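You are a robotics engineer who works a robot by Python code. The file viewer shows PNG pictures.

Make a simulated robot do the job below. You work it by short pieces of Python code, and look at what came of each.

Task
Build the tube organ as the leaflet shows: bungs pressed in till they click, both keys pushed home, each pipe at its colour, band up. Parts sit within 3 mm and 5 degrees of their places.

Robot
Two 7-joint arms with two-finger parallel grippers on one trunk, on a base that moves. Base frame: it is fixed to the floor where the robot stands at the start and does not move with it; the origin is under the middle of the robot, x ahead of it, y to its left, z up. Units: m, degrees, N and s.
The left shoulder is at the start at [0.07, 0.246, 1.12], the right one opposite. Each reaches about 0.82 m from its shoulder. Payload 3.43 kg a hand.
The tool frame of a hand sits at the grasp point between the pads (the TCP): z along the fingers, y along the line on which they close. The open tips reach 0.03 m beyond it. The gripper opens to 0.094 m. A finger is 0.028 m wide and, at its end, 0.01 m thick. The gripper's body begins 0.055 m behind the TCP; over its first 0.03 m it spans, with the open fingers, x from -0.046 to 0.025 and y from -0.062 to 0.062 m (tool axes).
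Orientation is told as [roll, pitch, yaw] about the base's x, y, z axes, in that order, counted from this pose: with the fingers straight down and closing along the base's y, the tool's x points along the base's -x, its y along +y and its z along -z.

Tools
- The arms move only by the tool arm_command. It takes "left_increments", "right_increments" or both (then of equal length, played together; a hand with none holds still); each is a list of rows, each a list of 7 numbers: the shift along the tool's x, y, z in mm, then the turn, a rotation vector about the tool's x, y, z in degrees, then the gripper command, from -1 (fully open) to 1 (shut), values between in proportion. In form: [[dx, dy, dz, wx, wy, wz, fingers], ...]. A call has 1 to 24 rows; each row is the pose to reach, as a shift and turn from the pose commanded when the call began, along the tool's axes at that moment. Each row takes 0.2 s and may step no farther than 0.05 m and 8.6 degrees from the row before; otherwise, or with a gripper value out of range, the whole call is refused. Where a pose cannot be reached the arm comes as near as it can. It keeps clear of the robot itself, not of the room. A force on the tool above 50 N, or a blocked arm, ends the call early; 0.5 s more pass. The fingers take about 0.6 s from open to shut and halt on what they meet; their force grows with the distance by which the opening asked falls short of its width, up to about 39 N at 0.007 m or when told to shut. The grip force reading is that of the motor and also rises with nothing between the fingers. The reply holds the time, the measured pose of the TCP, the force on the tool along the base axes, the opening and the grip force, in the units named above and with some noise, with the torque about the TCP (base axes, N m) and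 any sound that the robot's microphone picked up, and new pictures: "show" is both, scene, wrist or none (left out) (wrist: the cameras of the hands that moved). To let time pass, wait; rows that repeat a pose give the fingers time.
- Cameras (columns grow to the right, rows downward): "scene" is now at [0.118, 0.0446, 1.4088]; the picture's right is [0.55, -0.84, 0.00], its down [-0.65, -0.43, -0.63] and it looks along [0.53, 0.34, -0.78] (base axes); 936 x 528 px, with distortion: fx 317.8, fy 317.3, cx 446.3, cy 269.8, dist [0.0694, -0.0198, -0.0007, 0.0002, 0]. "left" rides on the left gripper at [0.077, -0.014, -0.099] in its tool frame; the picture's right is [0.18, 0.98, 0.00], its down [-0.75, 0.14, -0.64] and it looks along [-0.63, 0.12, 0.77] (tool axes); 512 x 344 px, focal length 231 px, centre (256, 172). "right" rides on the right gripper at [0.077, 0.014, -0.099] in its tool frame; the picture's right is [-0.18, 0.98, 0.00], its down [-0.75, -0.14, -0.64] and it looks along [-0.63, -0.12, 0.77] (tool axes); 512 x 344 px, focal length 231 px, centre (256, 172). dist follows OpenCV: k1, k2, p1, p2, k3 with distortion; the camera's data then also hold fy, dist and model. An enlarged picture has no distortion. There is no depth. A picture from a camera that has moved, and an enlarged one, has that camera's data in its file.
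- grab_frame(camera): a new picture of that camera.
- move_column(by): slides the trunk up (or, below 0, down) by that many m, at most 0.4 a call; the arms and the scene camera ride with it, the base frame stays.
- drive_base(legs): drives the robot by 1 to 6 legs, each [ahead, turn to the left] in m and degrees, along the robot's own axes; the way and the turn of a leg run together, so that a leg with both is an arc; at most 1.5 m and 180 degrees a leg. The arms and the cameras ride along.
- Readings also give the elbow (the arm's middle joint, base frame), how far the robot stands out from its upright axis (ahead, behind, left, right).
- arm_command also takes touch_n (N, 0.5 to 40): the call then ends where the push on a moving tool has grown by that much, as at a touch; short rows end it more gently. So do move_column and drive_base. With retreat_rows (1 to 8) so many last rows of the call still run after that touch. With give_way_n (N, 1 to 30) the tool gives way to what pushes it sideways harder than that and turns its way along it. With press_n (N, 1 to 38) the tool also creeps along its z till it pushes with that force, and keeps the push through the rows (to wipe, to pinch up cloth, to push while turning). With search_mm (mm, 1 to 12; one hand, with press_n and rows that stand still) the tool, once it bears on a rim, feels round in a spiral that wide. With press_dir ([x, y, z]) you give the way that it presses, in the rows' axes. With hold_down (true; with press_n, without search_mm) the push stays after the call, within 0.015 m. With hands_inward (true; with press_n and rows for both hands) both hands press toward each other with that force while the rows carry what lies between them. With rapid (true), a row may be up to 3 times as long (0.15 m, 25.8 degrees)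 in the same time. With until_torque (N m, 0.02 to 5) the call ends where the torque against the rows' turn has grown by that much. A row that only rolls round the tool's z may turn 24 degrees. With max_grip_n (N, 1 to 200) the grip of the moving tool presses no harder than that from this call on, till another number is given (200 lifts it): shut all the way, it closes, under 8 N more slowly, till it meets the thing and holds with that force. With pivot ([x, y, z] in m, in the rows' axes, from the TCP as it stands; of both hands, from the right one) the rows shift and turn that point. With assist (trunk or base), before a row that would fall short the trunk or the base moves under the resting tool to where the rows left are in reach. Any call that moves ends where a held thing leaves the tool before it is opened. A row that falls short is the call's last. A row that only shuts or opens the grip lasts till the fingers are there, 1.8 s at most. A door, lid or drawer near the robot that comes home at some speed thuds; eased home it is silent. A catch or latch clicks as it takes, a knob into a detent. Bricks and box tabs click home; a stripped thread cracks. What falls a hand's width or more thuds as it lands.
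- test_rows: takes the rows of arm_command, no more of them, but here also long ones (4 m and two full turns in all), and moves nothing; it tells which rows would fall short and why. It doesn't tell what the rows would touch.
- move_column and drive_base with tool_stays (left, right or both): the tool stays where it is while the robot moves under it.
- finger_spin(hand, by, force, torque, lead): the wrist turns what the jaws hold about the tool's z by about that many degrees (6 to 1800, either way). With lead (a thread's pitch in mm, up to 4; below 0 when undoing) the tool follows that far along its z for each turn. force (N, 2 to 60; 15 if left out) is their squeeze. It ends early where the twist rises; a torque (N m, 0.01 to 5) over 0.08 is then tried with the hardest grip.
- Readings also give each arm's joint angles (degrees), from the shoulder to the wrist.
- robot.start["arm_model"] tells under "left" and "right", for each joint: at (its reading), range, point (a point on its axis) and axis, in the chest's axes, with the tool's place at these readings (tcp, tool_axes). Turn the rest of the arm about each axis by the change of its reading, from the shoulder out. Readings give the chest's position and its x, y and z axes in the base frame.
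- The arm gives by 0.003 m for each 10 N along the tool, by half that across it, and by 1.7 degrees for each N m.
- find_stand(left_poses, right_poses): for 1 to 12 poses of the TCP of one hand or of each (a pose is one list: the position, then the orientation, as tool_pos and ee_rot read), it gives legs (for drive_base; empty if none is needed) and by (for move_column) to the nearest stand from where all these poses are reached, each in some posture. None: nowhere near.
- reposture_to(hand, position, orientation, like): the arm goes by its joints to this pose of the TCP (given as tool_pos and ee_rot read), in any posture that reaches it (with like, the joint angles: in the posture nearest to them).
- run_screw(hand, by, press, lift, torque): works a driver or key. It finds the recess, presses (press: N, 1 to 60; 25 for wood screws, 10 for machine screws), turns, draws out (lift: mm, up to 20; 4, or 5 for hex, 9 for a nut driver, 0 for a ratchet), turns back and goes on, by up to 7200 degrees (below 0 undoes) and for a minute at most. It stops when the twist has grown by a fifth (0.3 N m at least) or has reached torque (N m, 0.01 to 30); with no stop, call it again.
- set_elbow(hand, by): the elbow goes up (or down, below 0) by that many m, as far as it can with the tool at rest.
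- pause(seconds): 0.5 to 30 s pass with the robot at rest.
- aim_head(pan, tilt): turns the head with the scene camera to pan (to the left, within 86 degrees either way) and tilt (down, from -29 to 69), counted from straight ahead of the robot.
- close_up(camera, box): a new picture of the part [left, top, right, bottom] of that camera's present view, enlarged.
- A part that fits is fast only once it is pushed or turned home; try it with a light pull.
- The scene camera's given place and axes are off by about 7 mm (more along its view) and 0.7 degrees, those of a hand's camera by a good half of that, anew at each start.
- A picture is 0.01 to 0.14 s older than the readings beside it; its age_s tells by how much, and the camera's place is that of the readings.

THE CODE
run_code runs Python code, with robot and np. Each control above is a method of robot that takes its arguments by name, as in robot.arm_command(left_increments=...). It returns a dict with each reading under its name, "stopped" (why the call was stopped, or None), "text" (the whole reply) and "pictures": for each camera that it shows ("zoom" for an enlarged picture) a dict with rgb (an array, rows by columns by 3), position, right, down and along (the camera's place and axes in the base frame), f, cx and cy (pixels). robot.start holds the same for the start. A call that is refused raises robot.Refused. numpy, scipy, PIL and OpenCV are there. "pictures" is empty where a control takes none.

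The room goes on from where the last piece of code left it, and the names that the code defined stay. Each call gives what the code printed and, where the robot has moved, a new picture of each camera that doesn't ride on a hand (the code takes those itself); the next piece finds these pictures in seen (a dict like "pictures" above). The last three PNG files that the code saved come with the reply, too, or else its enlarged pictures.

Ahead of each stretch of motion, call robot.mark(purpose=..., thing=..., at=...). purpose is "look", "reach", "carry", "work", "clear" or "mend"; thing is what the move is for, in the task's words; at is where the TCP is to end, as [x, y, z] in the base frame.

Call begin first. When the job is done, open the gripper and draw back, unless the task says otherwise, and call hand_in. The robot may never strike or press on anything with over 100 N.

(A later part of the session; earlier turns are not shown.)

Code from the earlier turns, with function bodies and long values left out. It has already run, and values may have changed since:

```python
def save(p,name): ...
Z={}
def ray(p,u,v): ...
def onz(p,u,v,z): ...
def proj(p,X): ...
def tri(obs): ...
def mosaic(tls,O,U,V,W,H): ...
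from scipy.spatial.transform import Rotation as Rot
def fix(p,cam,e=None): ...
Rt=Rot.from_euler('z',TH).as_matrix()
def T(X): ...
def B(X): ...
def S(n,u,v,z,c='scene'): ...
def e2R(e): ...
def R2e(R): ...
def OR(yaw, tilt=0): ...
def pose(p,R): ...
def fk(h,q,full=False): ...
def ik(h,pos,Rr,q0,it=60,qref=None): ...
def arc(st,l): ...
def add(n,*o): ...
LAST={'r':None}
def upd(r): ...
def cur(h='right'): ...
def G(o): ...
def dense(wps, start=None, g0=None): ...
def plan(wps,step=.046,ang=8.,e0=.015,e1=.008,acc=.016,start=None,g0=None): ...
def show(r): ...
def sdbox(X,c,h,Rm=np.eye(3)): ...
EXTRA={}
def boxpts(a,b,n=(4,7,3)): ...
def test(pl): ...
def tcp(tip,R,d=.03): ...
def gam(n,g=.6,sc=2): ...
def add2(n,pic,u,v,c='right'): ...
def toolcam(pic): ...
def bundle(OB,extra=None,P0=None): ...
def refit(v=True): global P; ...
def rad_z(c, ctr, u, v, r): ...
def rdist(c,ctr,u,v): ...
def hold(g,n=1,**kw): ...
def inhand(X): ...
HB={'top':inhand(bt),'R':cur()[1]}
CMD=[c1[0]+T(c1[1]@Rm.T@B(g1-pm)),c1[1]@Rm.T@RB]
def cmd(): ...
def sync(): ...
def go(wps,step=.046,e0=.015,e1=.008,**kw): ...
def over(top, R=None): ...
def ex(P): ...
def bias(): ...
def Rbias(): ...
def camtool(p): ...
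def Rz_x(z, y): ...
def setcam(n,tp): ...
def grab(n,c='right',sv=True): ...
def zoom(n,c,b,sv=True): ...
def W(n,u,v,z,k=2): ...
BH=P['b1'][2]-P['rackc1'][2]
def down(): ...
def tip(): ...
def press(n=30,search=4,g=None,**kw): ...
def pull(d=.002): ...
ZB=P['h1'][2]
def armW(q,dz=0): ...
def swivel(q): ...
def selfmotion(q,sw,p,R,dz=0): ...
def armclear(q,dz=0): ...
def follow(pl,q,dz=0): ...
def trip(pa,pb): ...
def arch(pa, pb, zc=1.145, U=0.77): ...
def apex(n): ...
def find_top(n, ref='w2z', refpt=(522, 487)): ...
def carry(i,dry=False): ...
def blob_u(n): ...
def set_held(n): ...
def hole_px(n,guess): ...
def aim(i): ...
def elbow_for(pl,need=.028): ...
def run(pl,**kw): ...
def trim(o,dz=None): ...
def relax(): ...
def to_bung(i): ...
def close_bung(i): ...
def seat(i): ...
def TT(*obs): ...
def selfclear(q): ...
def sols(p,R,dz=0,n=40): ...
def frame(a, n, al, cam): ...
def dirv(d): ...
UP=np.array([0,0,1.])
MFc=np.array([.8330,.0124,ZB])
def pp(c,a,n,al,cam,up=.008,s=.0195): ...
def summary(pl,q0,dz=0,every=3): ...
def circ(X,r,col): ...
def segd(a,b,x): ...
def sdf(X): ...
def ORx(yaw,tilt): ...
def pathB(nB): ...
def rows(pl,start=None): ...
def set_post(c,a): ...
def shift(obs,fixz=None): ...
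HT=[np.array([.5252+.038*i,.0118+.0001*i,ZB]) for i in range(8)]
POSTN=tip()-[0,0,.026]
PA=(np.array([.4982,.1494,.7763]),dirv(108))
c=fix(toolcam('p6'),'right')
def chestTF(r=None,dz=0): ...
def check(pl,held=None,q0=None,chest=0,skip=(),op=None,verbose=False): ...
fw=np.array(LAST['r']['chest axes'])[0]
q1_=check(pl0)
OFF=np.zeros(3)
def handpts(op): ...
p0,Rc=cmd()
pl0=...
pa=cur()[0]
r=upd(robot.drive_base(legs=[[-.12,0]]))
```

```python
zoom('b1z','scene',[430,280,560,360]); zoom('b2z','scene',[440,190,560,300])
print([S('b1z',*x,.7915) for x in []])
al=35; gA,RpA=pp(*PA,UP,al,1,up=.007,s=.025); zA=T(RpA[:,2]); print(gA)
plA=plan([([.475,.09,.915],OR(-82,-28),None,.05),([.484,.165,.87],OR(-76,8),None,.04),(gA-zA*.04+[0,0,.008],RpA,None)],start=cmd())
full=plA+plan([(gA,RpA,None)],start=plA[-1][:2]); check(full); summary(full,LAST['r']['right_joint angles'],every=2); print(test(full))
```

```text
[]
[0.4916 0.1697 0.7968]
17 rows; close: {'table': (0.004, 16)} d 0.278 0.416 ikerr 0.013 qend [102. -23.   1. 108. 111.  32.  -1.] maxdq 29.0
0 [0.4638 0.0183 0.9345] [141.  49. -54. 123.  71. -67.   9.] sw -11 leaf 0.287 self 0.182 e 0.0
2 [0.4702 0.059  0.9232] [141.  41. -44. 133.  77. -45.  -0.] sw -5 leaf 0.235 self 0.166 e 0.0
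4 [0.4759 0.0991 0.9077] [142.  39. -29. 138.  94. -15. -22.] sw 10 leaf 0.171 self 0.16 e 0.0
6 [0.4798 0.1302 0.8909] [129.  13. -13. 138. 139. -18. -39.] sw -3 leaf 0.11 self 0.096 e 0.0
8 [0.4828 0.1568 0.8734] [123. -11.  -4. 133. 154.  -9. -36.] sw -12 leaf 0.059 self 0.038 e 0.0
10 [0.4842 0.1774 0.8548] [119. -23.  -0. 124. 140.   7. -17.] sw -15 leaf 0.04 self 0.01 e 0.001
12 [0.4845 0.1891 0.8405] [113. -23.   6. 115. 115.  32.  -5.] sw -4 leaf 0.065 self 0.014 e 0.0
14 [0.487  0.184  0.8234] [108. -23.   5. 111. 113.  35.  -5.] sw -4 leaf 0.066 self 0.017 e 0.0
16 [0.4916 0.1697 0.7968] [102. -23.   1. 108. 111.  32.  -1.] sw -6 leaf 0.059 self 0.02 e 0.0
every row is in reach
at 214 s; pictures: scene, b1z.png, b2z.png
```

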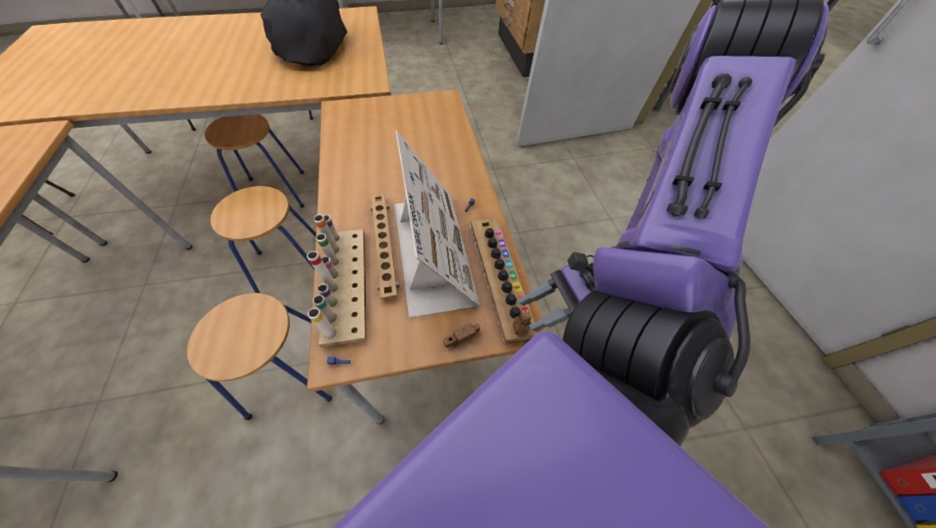

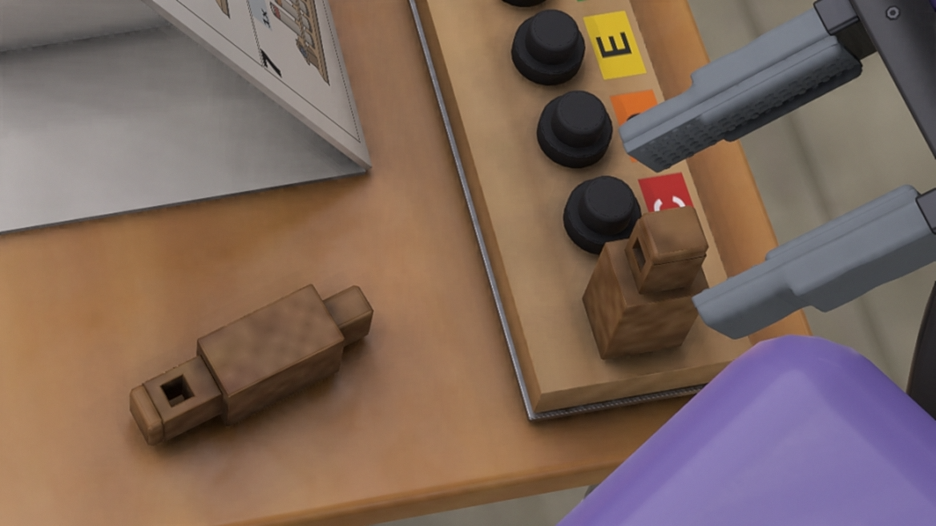

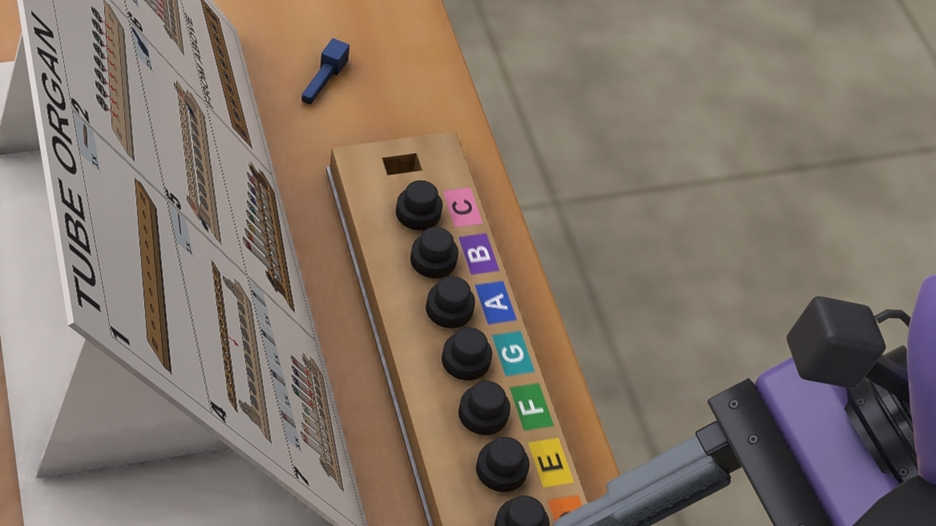

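```python
a=follow(full,np.array(LAST['r']['right_joint angles']))
for k in(8,10,13,16):
    out=[]
    for sw in(-30,0,30,60,90):
        # geometric elbow on the swivel circle
        Wp=armW(a[k]); ax=Wp[5]-Wp[1]; ax/=np.linalg.norm(ax); e=Wp[3]-Wp[1]; el=Wp[1]+Rot.from_rotvec(ax*np.radians(sw-swivel(a[k]))).apply(e)
        out.append(round(float(sdf(np.linspace(el,Wp[5],15))['leaf'].min()-.05),3))
    print(k,out)
```

```text
8 [0.069, 0.069, 0.069, 0.069, 0.069]
10 [0.05, 0.05, 0.049, 0.048, 0.05]
13 [0.082, 0.079, 0.062, 0.045, 0.05]
16 [0.077, 0.064, 0.042, 0.036, 0.048]
at 214 s; pictures: none, as the robot has not moved
```

```python
r=run(plA); print(swivel(r['right_joint angles']))
grab('q1'); zoom('q1z','right',[160,50,340,190],False); gam('q1z')
c=fix(Z['q1z'],'right'); n_=np.cross(UP,PA[1])
for s1 in(1,-1):
    for s2 in(1,-1): print(s1,s2,proj(c,B(PA[0]+PA[1]*.025*s1+n_*.0125*s2+[0,0,.015]))*2)
```

```text
t 217.8 T [0.487  0.192  0.8386] z [ 0.1772 -0.547  -0.8181] F [ 0.4  0.  -0.2] op 0.0497 gf 0.1 q [97.7, 19.1, 30.7, 113.4, 59.3, 82.0, -9.0] cz 1.2588 ["right joints allow a turn about the tool's z of: [260.0, -170.0]"]
   err mm [2.5 0.4 1.1] deg [-0.1 -0.  -0. ]
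47.427079266690235
1 1 [395.8889 302.7675]
1 -1 [575.2098 272.5078]
-1 1 [470.4405 439.7783]
-1 -1 [608.1789 418.6782]
at 218 s; pictures: scene, q1.png, q1z.png
```

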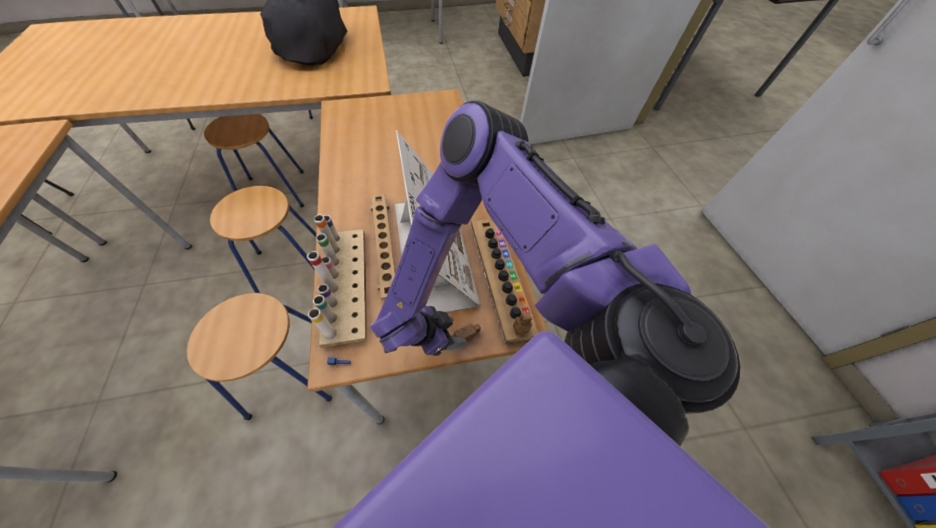

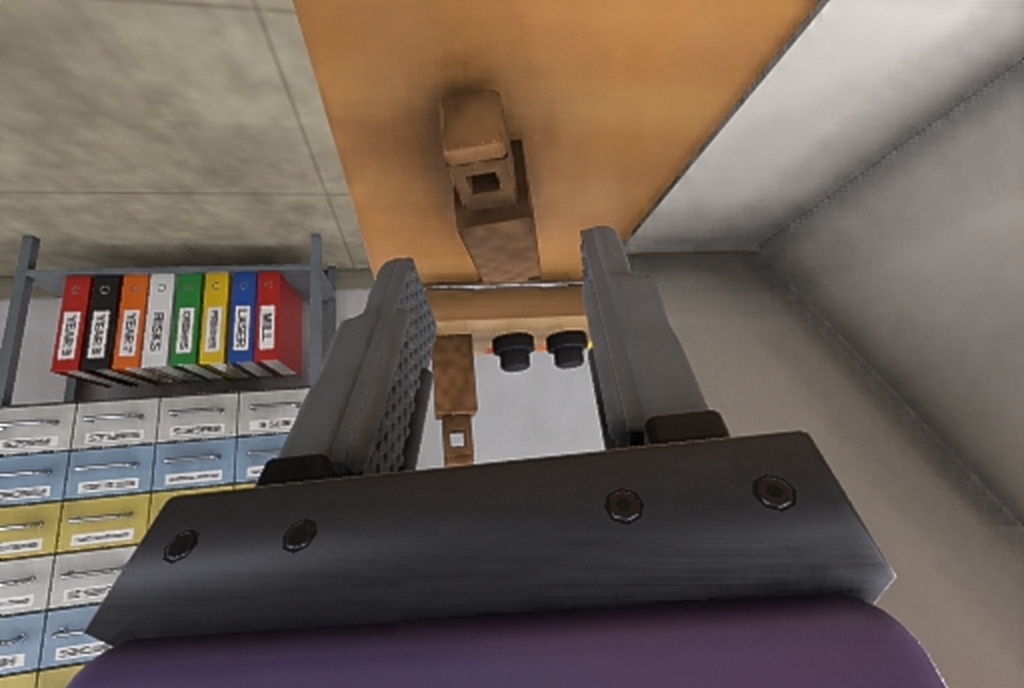

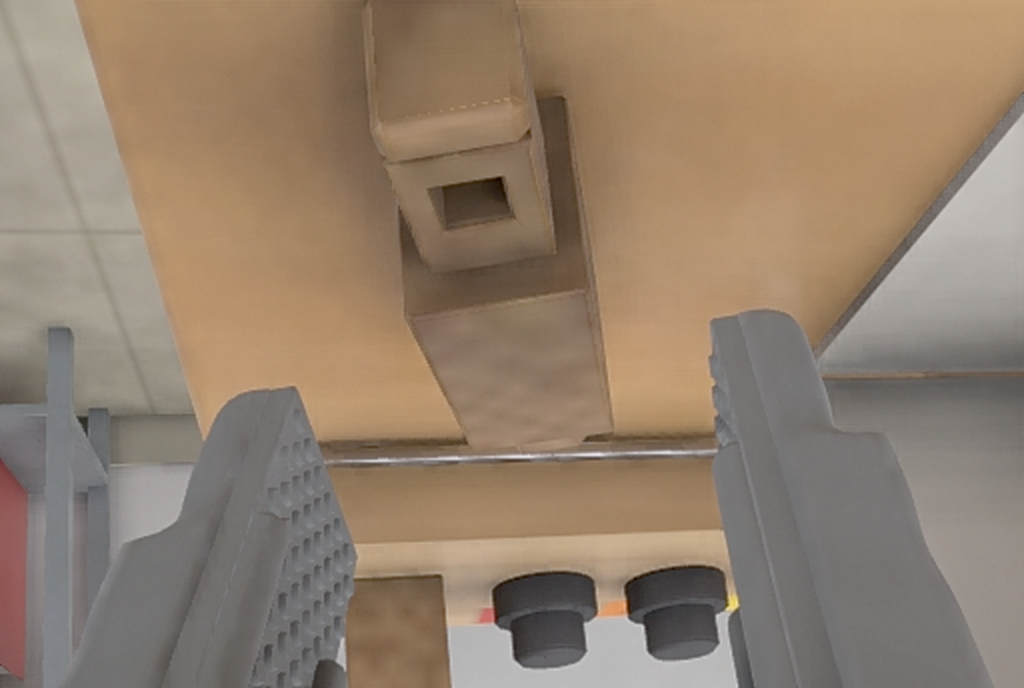

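```python
def corner(s1,s2,z=.015): return PA[0]+PA[1]*.0247*s1+n_*.0125*s2+[0,0,z]
d=shift([('q1z',corner(1,1),407,318),('q1z',corner(1,-1),587,289),('q1z',corner(-1,-1),613,432),('q1z',corner(-1,1),474,451),('q1z',corner(1,-1,-.015),566,97)],fixz=.002)
g2=gA+d*[1,1,.5]+[0,0,.001]; CMD[0]=CMD[0]+bias()*.7
r=go([(g2,RpA,None)],e1=.004); print(cur()[0]-g2)
r=hold(1.0,3)
zoom('q2z','right',[160,50,340,190],False); gam('q2z')
```

```text
shift [0.001  0.001  0.0028] res 1.8
t 218.9 T [0.4928 0.172  0.7989] z [ 0.1789 -0.5465 -0.8181] F [-0.8 -1.   0.2] op 0.0497 gf 0.1 q [92.0, 19.6, 28.1, 108.7, 56.0, 78.1, -7.3] cz 1.2588 ["right joints allow a turn about the tool's z of: [280.0, -170.0]"]
   err mm [ 0.2  1.3 -0.3] deg [-0.1 -0.1  0. ]
[ 0.0002  0.0013 -0.0003]
t 219.8 T [0.4928 0.1719 0.7989] z [ 0.1798 -0.5462 -0.8181] F [-0.1  0.4  0.7] op 0.025 gf 38.6 q [92.0, 19.6, 28.1, 108.7, 56.0, 78.1, -7.3] cz 1.2588 ["right joints allow a turn about the tool's z of: [280.0, -170.0]"]
at 220 s; pictures: scene, q2z.png
```

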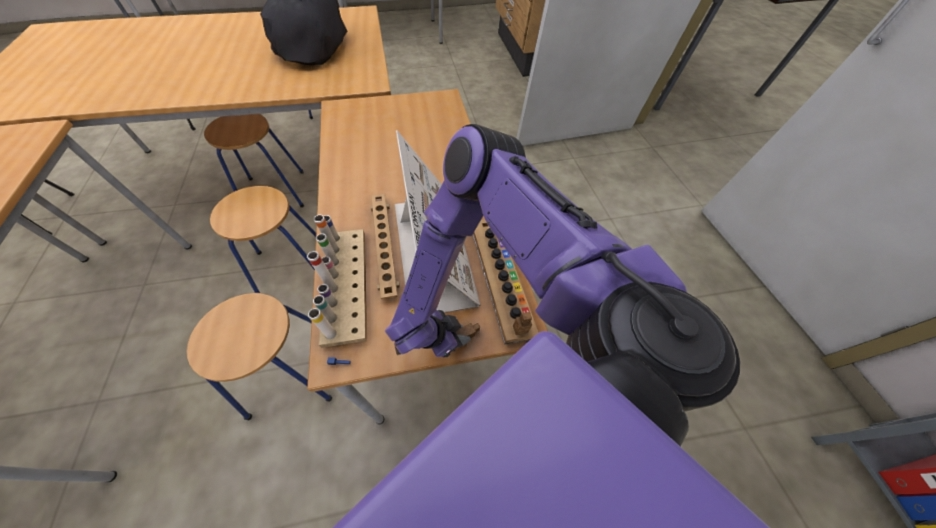

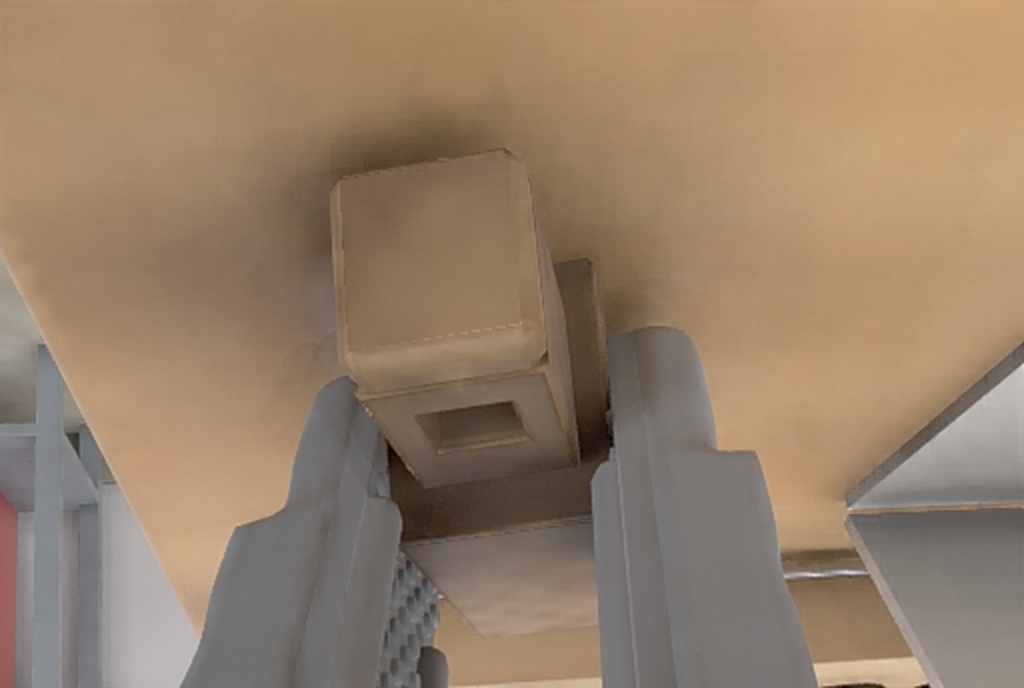

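```python
hc=lambda s1,s2: PA[0]+PA[1]*(.0406+.0047*s1)+n_*.0047*s2+[0,0,.011]
d=shift([('q2z',corner(1,1),402,545),('q2z',corner(-1,1),484,637),('q2z',corner(1,-1,-.015),592,259),('q2z',hc(1,1),416,415),('q2z',hc(1,-1),513,401),('q2z',hc(-1,-1),529,439),('q2z',hc(-1,1),440,451)],fixz=.002)
ya=T(cur()[1][:,1]); a_=np.cross(UP,ya); a_/=np.linalg.norm(a_); print(np.degrees(np.arctan2(a_[1],a_[0])))
set_post(PA[0]+d,a_); HB['A'][:,0]=np.cross(HB['A'][:,1],HB['A'][:,2]); RnF=Rt@HB['A'].T; print(HB['top'],np.degrees(Rot.from_matrix(RnF@OR(-90,-55).T).as_rotvec()))
nF=over(MFc+[0,0,.025],RnF); print(nF)
fw=np.array(LAST['r']['chest axes'])[0]; DZ=.13; mid=nF+[0,-.01,.075]-T(fw)*.12+[0,0,DZ]; p0=cmd()[0]
plF=plan([(p0+[-.002,0,.045],cmd()[1],None,.02),([.495,.13,.92],OR(-78,5),None,.05),([.57,.0,.99],OR(-86,-28),None,.07),(mid,RnF,None)],start=cmd(),e0=.008)
held=np.array([HB['top']+HB['A']@x for x in boxpts([-.013,-.015,-.043],[.013,.015,.056],(2,2,6))])
check(plF,op=.025,held=held); q=summary(plF,LAST['r']['right_joint angles'],every=2); print(test(plF))
OFF=fw*.12; summary(plan([(nF,RnF,None)],start=(nF+[0,-.01,.075],RnF)),q,dz=-DZ); OFF=np.zeros(3)
```

```text
shift [0.002  0.0021 0.0017] res 4.0
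108.11035205885318
[-0.0057  0.0007  0.0295] [-0.0984 -0.0179 -0.0818]
[ 0.8323 -0.0085  0.8335]
15 rows; close: {'leaf': (0.033, 1), 'table': (0.018, 0), 'arm-leaf': (0.034, 0)} d 0.277 0.556 ikerr 0.083 qend [ 166.   73.  -36.   66.  159.   94. -152.] maxdq 55.0
0 [0.4919 0.1707 0.8151] [ 95.  21.  28. 112.  57.  79.  -8.] sw 46 leaf 0.028 self 0.113 e 0.0
2 [0.4918 0.1597 0.8648] [107.  32.  26. 125.  55.  75.  -7.] sw 47 leaf 0.041 self 0.122 e 0.0
4 [0.4958 0.1368 0.9029] [125.  54.  14. 136.  52.  65. -14.] sw 53 leaf 0.064 self 0.131 e 0.0
6 [0.5163 0.0931 0.9398] [170.  62. -29. 139.  69.  45. -34.] sw 50 leaf 0.139 self 0.187 e 0.0
8 [0.5528 0.0331 0.9723] [ 170.   42.  -46.  130.  164.   25. -118.] sw 21 leaf 0.237 self 0.175 e 0.008
10 [ 0.6099 -0.0186  1.0016] [ 170.   49.  -56.  111.  164.   54. -144.] sw 17 leaf 0.323 self 0.186 e 0.07
12 [ 0.6874 -0.0585  1.0259] [ 170.   63.  -49.   84.  164.   80. -152.] sw 27 leaf 0.355 self 0.202 e 0.032
14 [ 0.7286 -0.079   1.0385] [ 166.   73.  -36.   66.  159.   94. -152.] sw 39 leaf 0.355 self 0.211 e 0.0
every row is in reach
0 [ 0.8323 -0.0163  0.8918] [ 164.   76.  -33.   65.  157.   93. -152.] sw 41 leaf 0.187 self 0.212 e 0.0
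3 [ 0.8323 -0.0085  0.8335] [ 160.   92.  -14.   60.  136.   91. -144.] sw 62 leaf 0.187 self 0.215 e 0.0
at 220 s; pictures: scene
```

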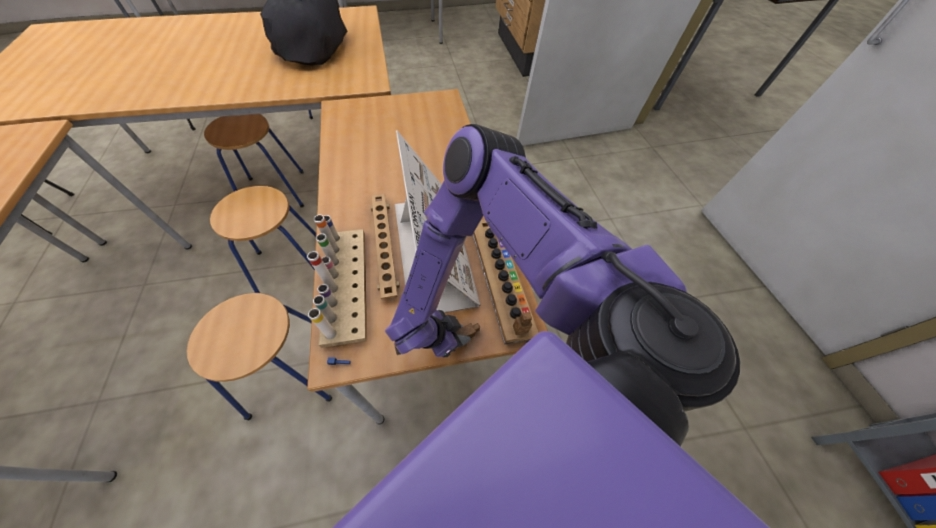

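```python
robot.mark(purpose='carry',thing='second post to the far mortise',at=list(B(nF)))
r=run(plF); assert not r['stopped']; print(swivel(r['right_joint angles']),T(r['right_elbow']))
def ride(f,**kw):
    pa,Ra=cur(); r=upd(f(**kw)); show(r); pb,Rb=cur()
    D=Rb@Ra.T; CMD[0]=pb+(CMD[0]-pa); CMD[1]=D@CMD[1]; print('  stopped',r['stopped'],r['robot x, y, heading']); return r
r=ride(robot.drive_base,legs=[[.12,0]])
r=ride(robot.move_column,by=-DZ)
print(tip()-MFc)
pl=plan([(nF+[0,0,.04],RnF,None,.01),(nF+[0,0,.028],RnF,None)],start=cmd(),e1=.005); check(pl,op=.025,held=held); print(test(pl+[(nF,RnF,1)]))
```

```text
t 224.4 T [ 0.7291 -0.0805  1.0375] z [ 0.0015  0.8192 -0.5736] F [-0.1  0.6 -0.9] op 0.0249 gf 39.3 q [141.8, 60.1, -36.6, 65.5, 65.2, -101.3, 74.1] cz 1.2584 ["right joints allow a turn about the tool's z of: [100.0, -250.0]"]
   err mm [ 0.5 -1.4 -1. ] deg [ 0.1  0.1 -0.1]
10.487582982191347 [ 0.4876 -0.11    1.3463]
t 226.0 T [ 0.8324 -0.0212  1.0373] z [ 0.002   0.8192 -0.5736] F [-0.2 -0.6 -0.2] op 0.0249 gf 39.3 q [141.8, 60.1, -36.5, 65.5, 65.2, -101.2, 74.1] cz 1.26 
  stopped None [0.1344, 0.328, 40.3]
t 228.3 T [ 0.8315 -0.0233  0.908 ] z [ 0.0015  0.8182 -0.575 ] F [ 0.4  0.1 -0.5] op 0.0249 gf 39.4 q [141.7, 60.0, -36.6, 65.5, 65.3, -101.3, 74.1] cz 1.1296 
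  stopped None [0.1343, 0.3279, 40.3]
[-0.0007 -0.0148  0.0995]
3 rows; close: {'board': (0.01, 2), 'bungs': (0.019, 1)} d 0.558 0.563 ikerr 0.0 qend [130.  63. -26.  63.  63. -96.  70.] maxdq 5.0
every row is in reach
at 228 s; pictures: scene
```

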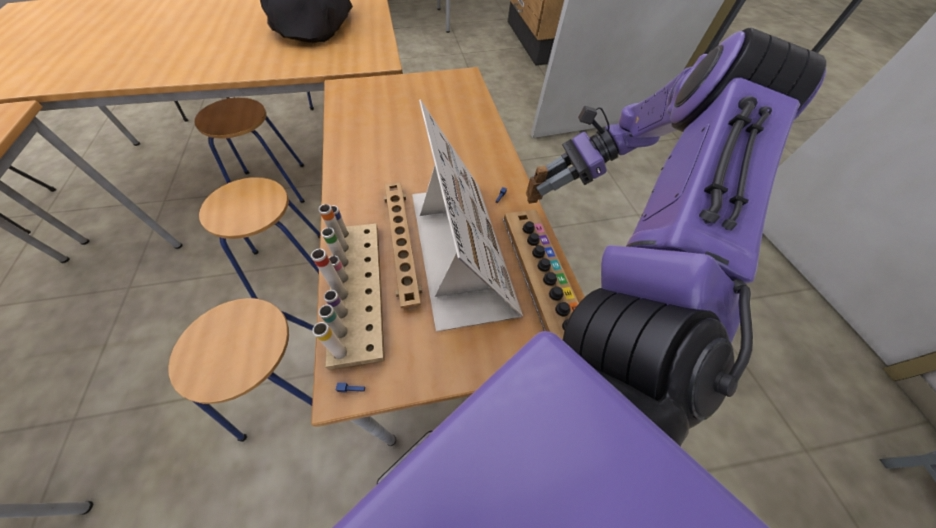

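```python
CMD[0]=CMD[0]+bias()*.6
r=go([(nF+[0,0,.045],RnF,None,.01),(nF+[0,0,.028],RnF,None)],e1=.005); print(tip()-MFc)
grab('q3'); zoom('q3z','right',[130,80,330,215],False); gam('q3z'); zoom('q3s','scene',[495,175,565,245])
c=fix(Z['q3s'],'scene'); print([proj(c,B(MFc+[a*.0075,b*.0116,0])).round() for a,b in[(1,1),(1,-1),(-1,-1),(-1,1)]], [proj(c,B(tip()+[a*.0125,b*.0147,-.025])).round() for a,b in[(1,1),(-1,1),(-1,-1)]])
```

```text
t 229.3 T [ 0.8311 -0.0087  0.8616] z [ 0.0015  0.8182 -0.575 ] F [ 0.3 -0.5 -0.6] op 0.0249 gf 39.0 q [130.7, 63.5, -26.0, 63.2, 62.7, -96.4, 70.3] cz 1.1296 ["right joints allow a turn about the tool's z of: [100.0, -260.0]"]
   err mm [-1.1 -0.2  0.1] deg [ 0.   0.1 -0.1]
[-0.0011 -0.0002  0.0531]
[array([375., 309.]), array([439., 300.]), array([452., 332.]), array([388., 341.])] [array([379., 245.]), array([401., 299.]), array([486., 288.])]
at 229 s; pictures: scene, q3.png, q3z.png, q3s.png
```

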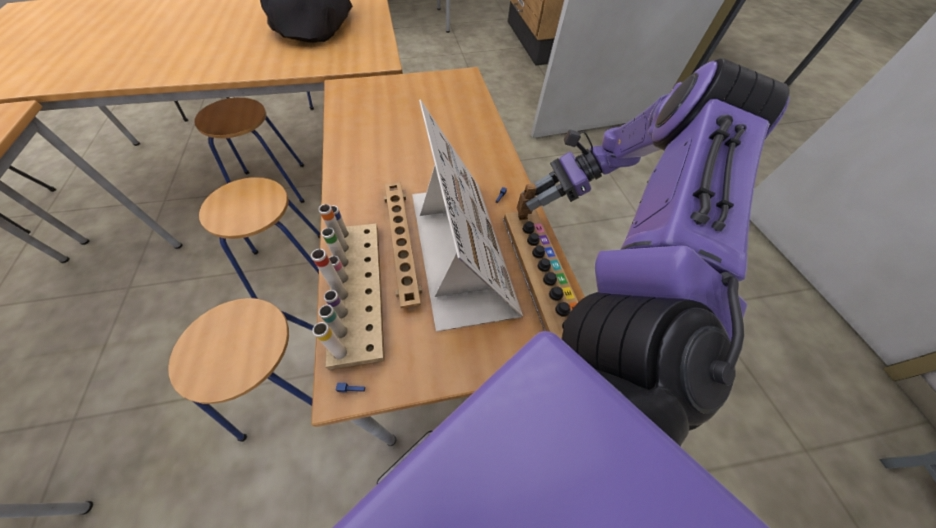

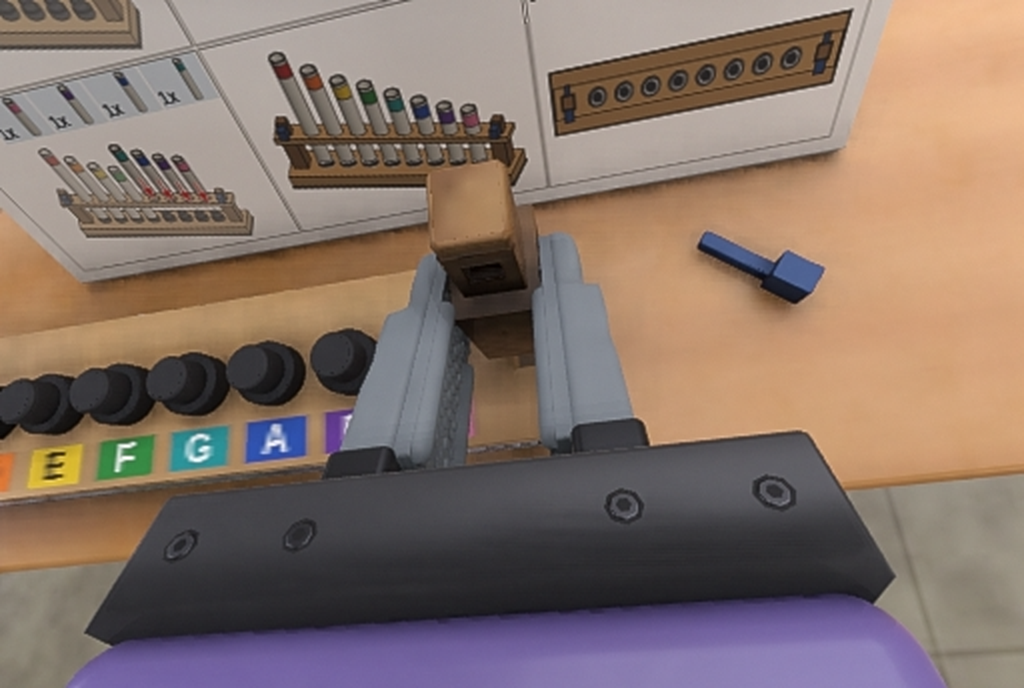

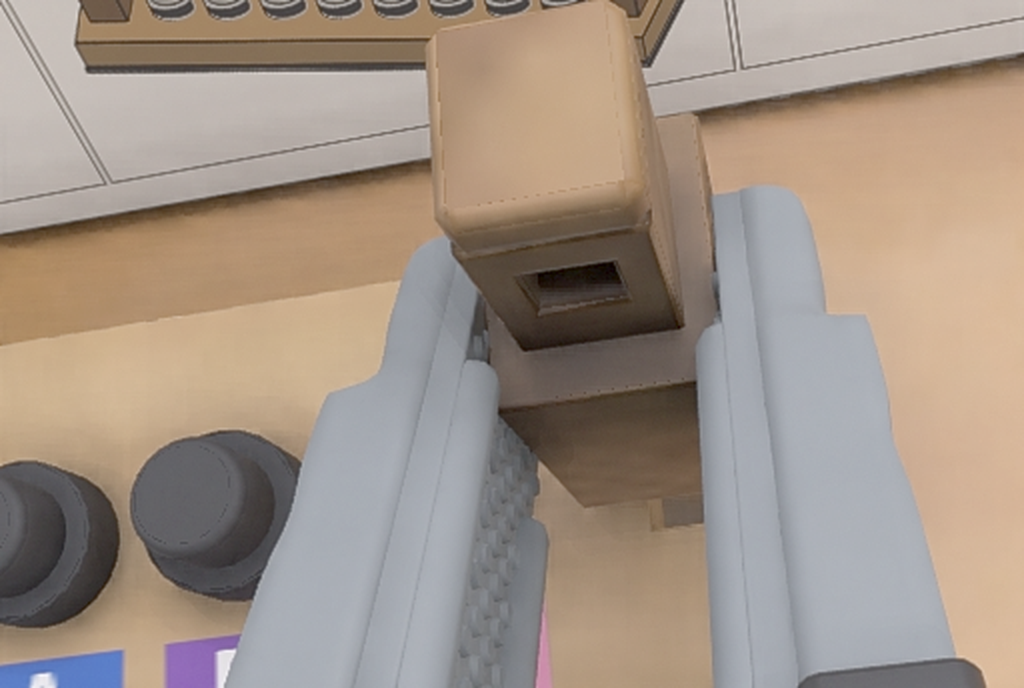

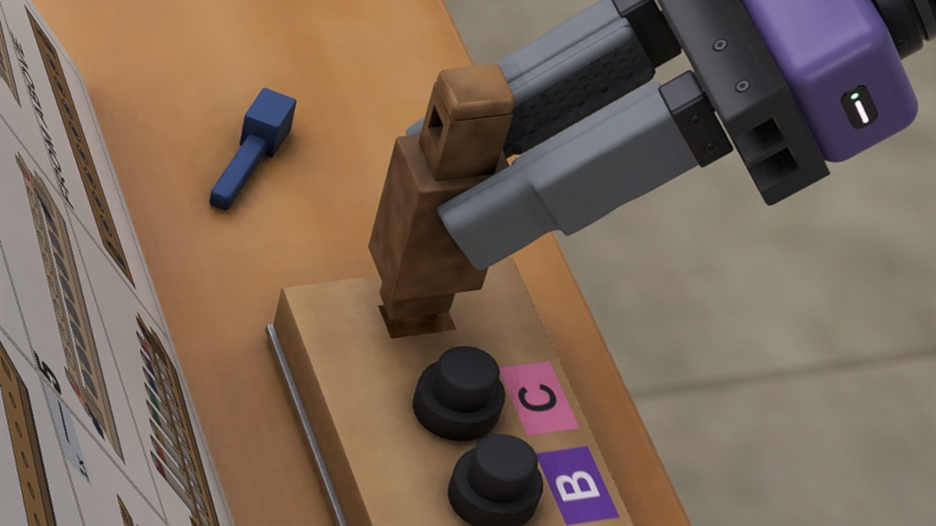

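```python
print('mortise corner',W('q3z',651,531,ZB),TT(('q3z','right',651/2,531/2),('q3s','scene',456,329)))
print('post corner',W('q3z',585,506,tip()[2]-.025),TT(('q3z','right',585/2,506/2),('q3s','scene',484,289)),tip())
zb_=tip()[2]-.025
print([S('q3s',u,v,zb_) for u,v in[(369,246),(388,302),(484,289)]],[S('q3s',u,v,ZB) for u,v in[(377,307),(391,338),(456,329)]])
print('tenon',[S('q3s',u,v,zb_-.017) for u,v in[(380,297),(390,320),(450,312)]])
print('bung7',W('q3z',186,492,ZB+BH),HT[6])
```

```text
mortise corner [ 0.8252 -0.002   0.7868] (array([ 0.8258, -0.0014,  0.7873]), [0.0009, 0.0009])
post corner [ 0.8193 -0.003   0.8149] (array([ 0.8194, -0.0025,  0.8141]), [0.0004, 0.0004]) [0.8319 0.0122 0.8399]
[array([0.8445, 0.0302, 0.8149]), array([0.819 , 0.0314, 0.8149]), array([ 0.8189, -0.0018,  0.8149])] [array([0.8414, 0.0229, 0.7868]), array([0.8268, 0.0224, 0.7868]), array([ 0.8268, -0.0009,  0.7868])]
tenon [array([0.8361, 0.0256, 0.7979]), array([0.8255, 0.0254, 0.7979]), array([0.8254, 0.0042, 0.7979])]
bung7 [0.7534 0.0099 0.8078] [0.7532 0.0124 0.7868]
at 229 s; pictures: none, as the robot has not moved
```

```python
tg=tip()+[.0015,-.0036,0]; tg[2]=ZB
r=run([(CMD[0]+[.0015,-.0036,-.004],CMD[1],1.0)]*2); print(tip()-tg)
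o=(tip()-tg)[:2]
robot.mark(purpose='work',thing='set second post home',at=list(B(nF)))
t=CMD[0]-np.r_[o*.7,0]
r=run([(t+[0,0,-.003*k],CMD[1],1.0) for k in range(1,11)],touch_n=6); print(tip()-tg)
zoom('q4s','scene',[495,175,565,245]);
```

```text
t 230.0 T [ 0.833  -0.0124  0.8578] z [ 0.0075  0.8201 -0.5721] F [ 0.6 -0.4  0.1] op 0.0249 gf 39.5 q [129.0, 64.3, -24.4, 61.8, 62.6, -97.0, 70.7] cz 1.1296 ["right joints allow a turn about the tool's z of: [100.0, -260.0]"]
   err mm [-0.7 -0.3  0.3] deg [ 0.2  0.1 -0.5]
[ 0.0005 -0.      0.0494]
t 231.6 T [ 0.8342 -0.0113  0.8496] z [ 0.0075  0.8201 -0.5721] F [ 0.8 -0.2 -0.8] op 0.0249 gf 38.9 q [126.8, 64.9, -22.3, 61.0, 62.1, -96.5, 70.3] cz 1.1294 ["right joints allow a turn about the tool's z of: [100.0, -260.0]", "stopped in row 5 (right hand): the force on the tool changed by as much as was asked; the commanded pose now lies on the row's line, as far along as the tool got"]
   err mm [ 0.8  0.7 22.1] deg [ 0.2  0.1 -0.5]
[0.0017 0.0011 0.0412]
at 232 s; pictures: scene, q4s.png
```

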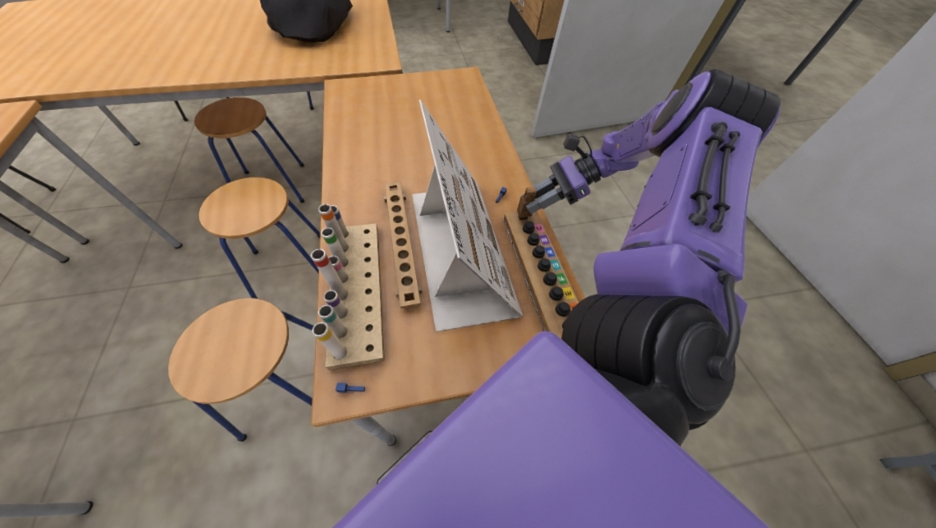

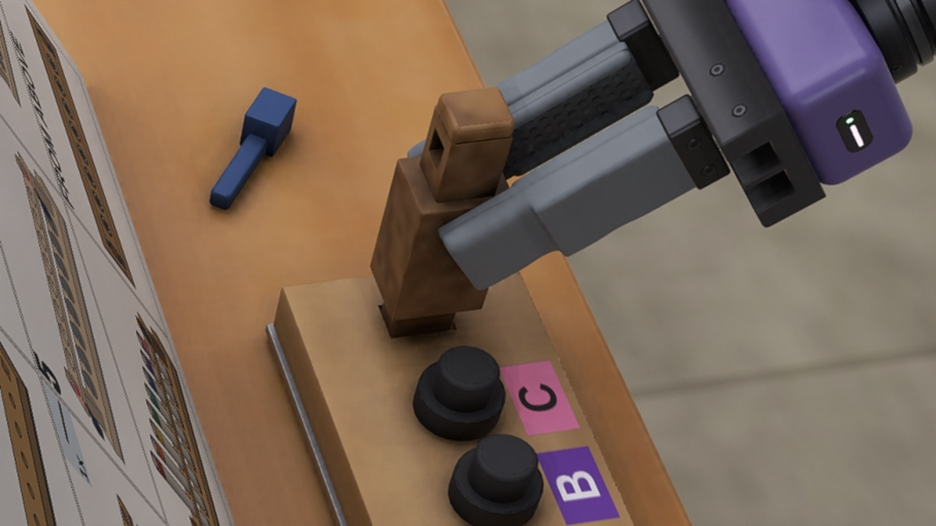

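```python
r=run([(CMD[0]+[-.0014,-.001,0],CMD[1],1.0)]*2); print(tip()-tg)
t=CMD[0].copy()
r=run([(t+[0,0,-.003*k],CMD[1],1.0) for k in range(1,8)],touch_n=6); print(tip()-tg)
if (tip()-tg)[2]>.03: r=press(15,3); print(tip()-tg)
zoom('q5s','scene',[495,175,565,245]);
```

```text
t 232.2 T [ 0.8329 -0.0125  0.8506] z [ 0.0064  0.8191 -0.5736] F [ 1.  -0.5 -0.1] op 0.0249 gf 38.6 q [127.2, 64.9, -22.7, 61.3, 62.2, -96.4, 70.1] cz 1.1296 ["right joints allow a turn about the tool's z of: [100.0, -260.0]"]
   err mm [ 0.1 -0.2  1. ] deg [-0.1 -0.1  0.1]
[ 0.0004 -0.0001  0.0422]
t 233.2 T [ 0.8333 -0.0126  0.8501] z [ 0.0053  0.8201 -0.5721] F [2.3 0.3 1.2] op 0.0249 gf 38.9 q [127.1, 65.1, -22.4, 61.1, 62.0, -96.4, 70.2] cz 1.1294 ["right joints allow a turn about the tool's z of: [100.0, -260.0]", "stopped in row 3 (right hand): the force on the tool changed by as much as was asked; the commanded pose now lies on the row's line, as far along as the tool got"]
   err mm [ 0.5 -0.3 21.5] deg [-0.  -0.1  0.2]
[ 0.0008 -0.0002  0.0417]
t 238.0 T [ 0.8343 -0.0135  0.8346] z [-0.0055  0.8281 -0.5606] F [-4.1  0.1  5.6] op 0.0249 gf 39.4 q [117.5, 67.1, -13.1, 56.1, 62.1, -98.7, 71.6] cz 1.1299 ["right joints allow a turn about the tool's z of: [100.0, -250.0]", 'the right tool went since the first touch: [0.0019, -0.0011, -0.0158]', 'stopped in row 2 (right hand): it sank and bears again, or is held from two sides; the commanded pose is now the measured one']
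  stopped: stopped in row 2 (right hand): it sank and bears again, or is held from two sides; the commanded pose is now the measured one
[ 0.0015 -0.0008  0.0265]
at 238 s; pictures: scene, q5s.png
```

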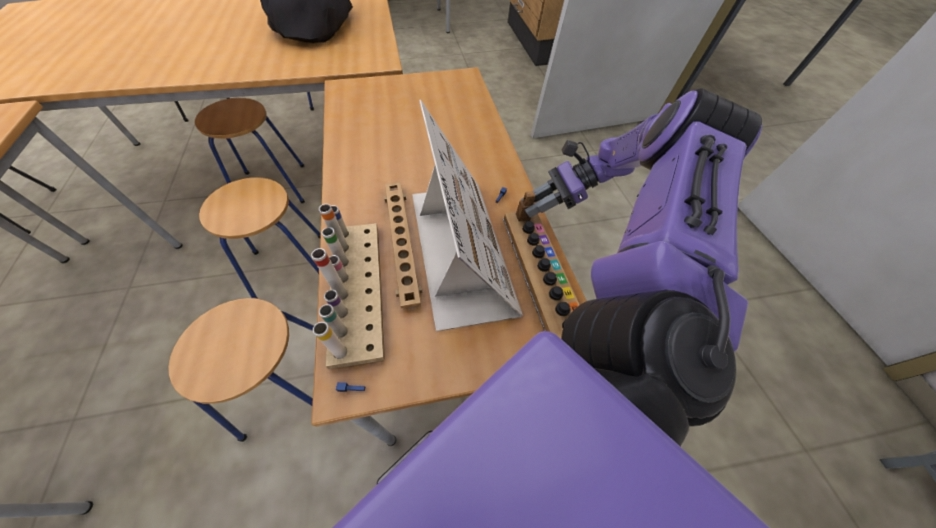

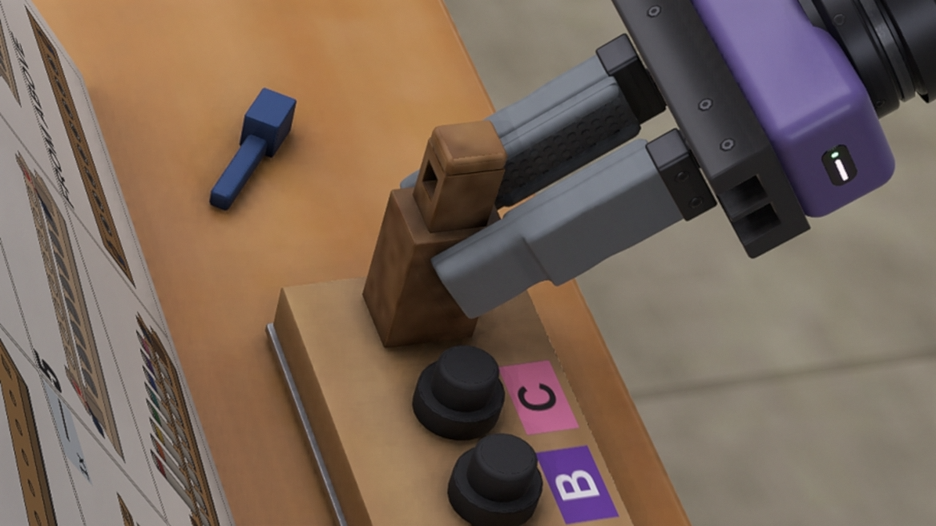

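```python
relax(); robot.mark(purpose='clear',thing='second post',at=list(B(cur()[0]+[0,0,.127])))
r=run([(cur()[0],cur()[1],G(.038))]*2); 
r=ride(robot.move_column,by=.127)
zoom('rl1','scene',[370,205,450,345]); zoom('rl2','scene',[385,208,425,240]); zoom('rl3','scene',[395,305,435,337])
```

```text
t 238.7 T [ 0.8351 -0.0138  0.8318] z [-0.0066  0.8261 -0.5635] F [ 0.5  0.2 -0.1] op 0.0379 gf 0.0 q [116.9, 67.2, -12.7, 55.8, 62.1, -98.7, 71.4] cz 1.1291 ["right joints allow a turn about the tool's z of: [100.0, -250.0]"]
   err mm [ 0.8 -0.3 -2.8] deg [-0.2 -0.1  0.1]
t 240.9 T [ 0.8355 -0.0144  0.9583] z [-0.0066  0.8261 -0.5635] F [-0.6  0.3 -0.2] op 0.0379 gf 0.0 q [117.5, 67.1, -13.1, 56.1, 62.0, -98.5, 71.4] cz 1.2543 
  stopped None [0.1343, 0.3279, 40.3]
at 241 s; pictures: scene, rl1.png, rl2.png, rl3.png
```

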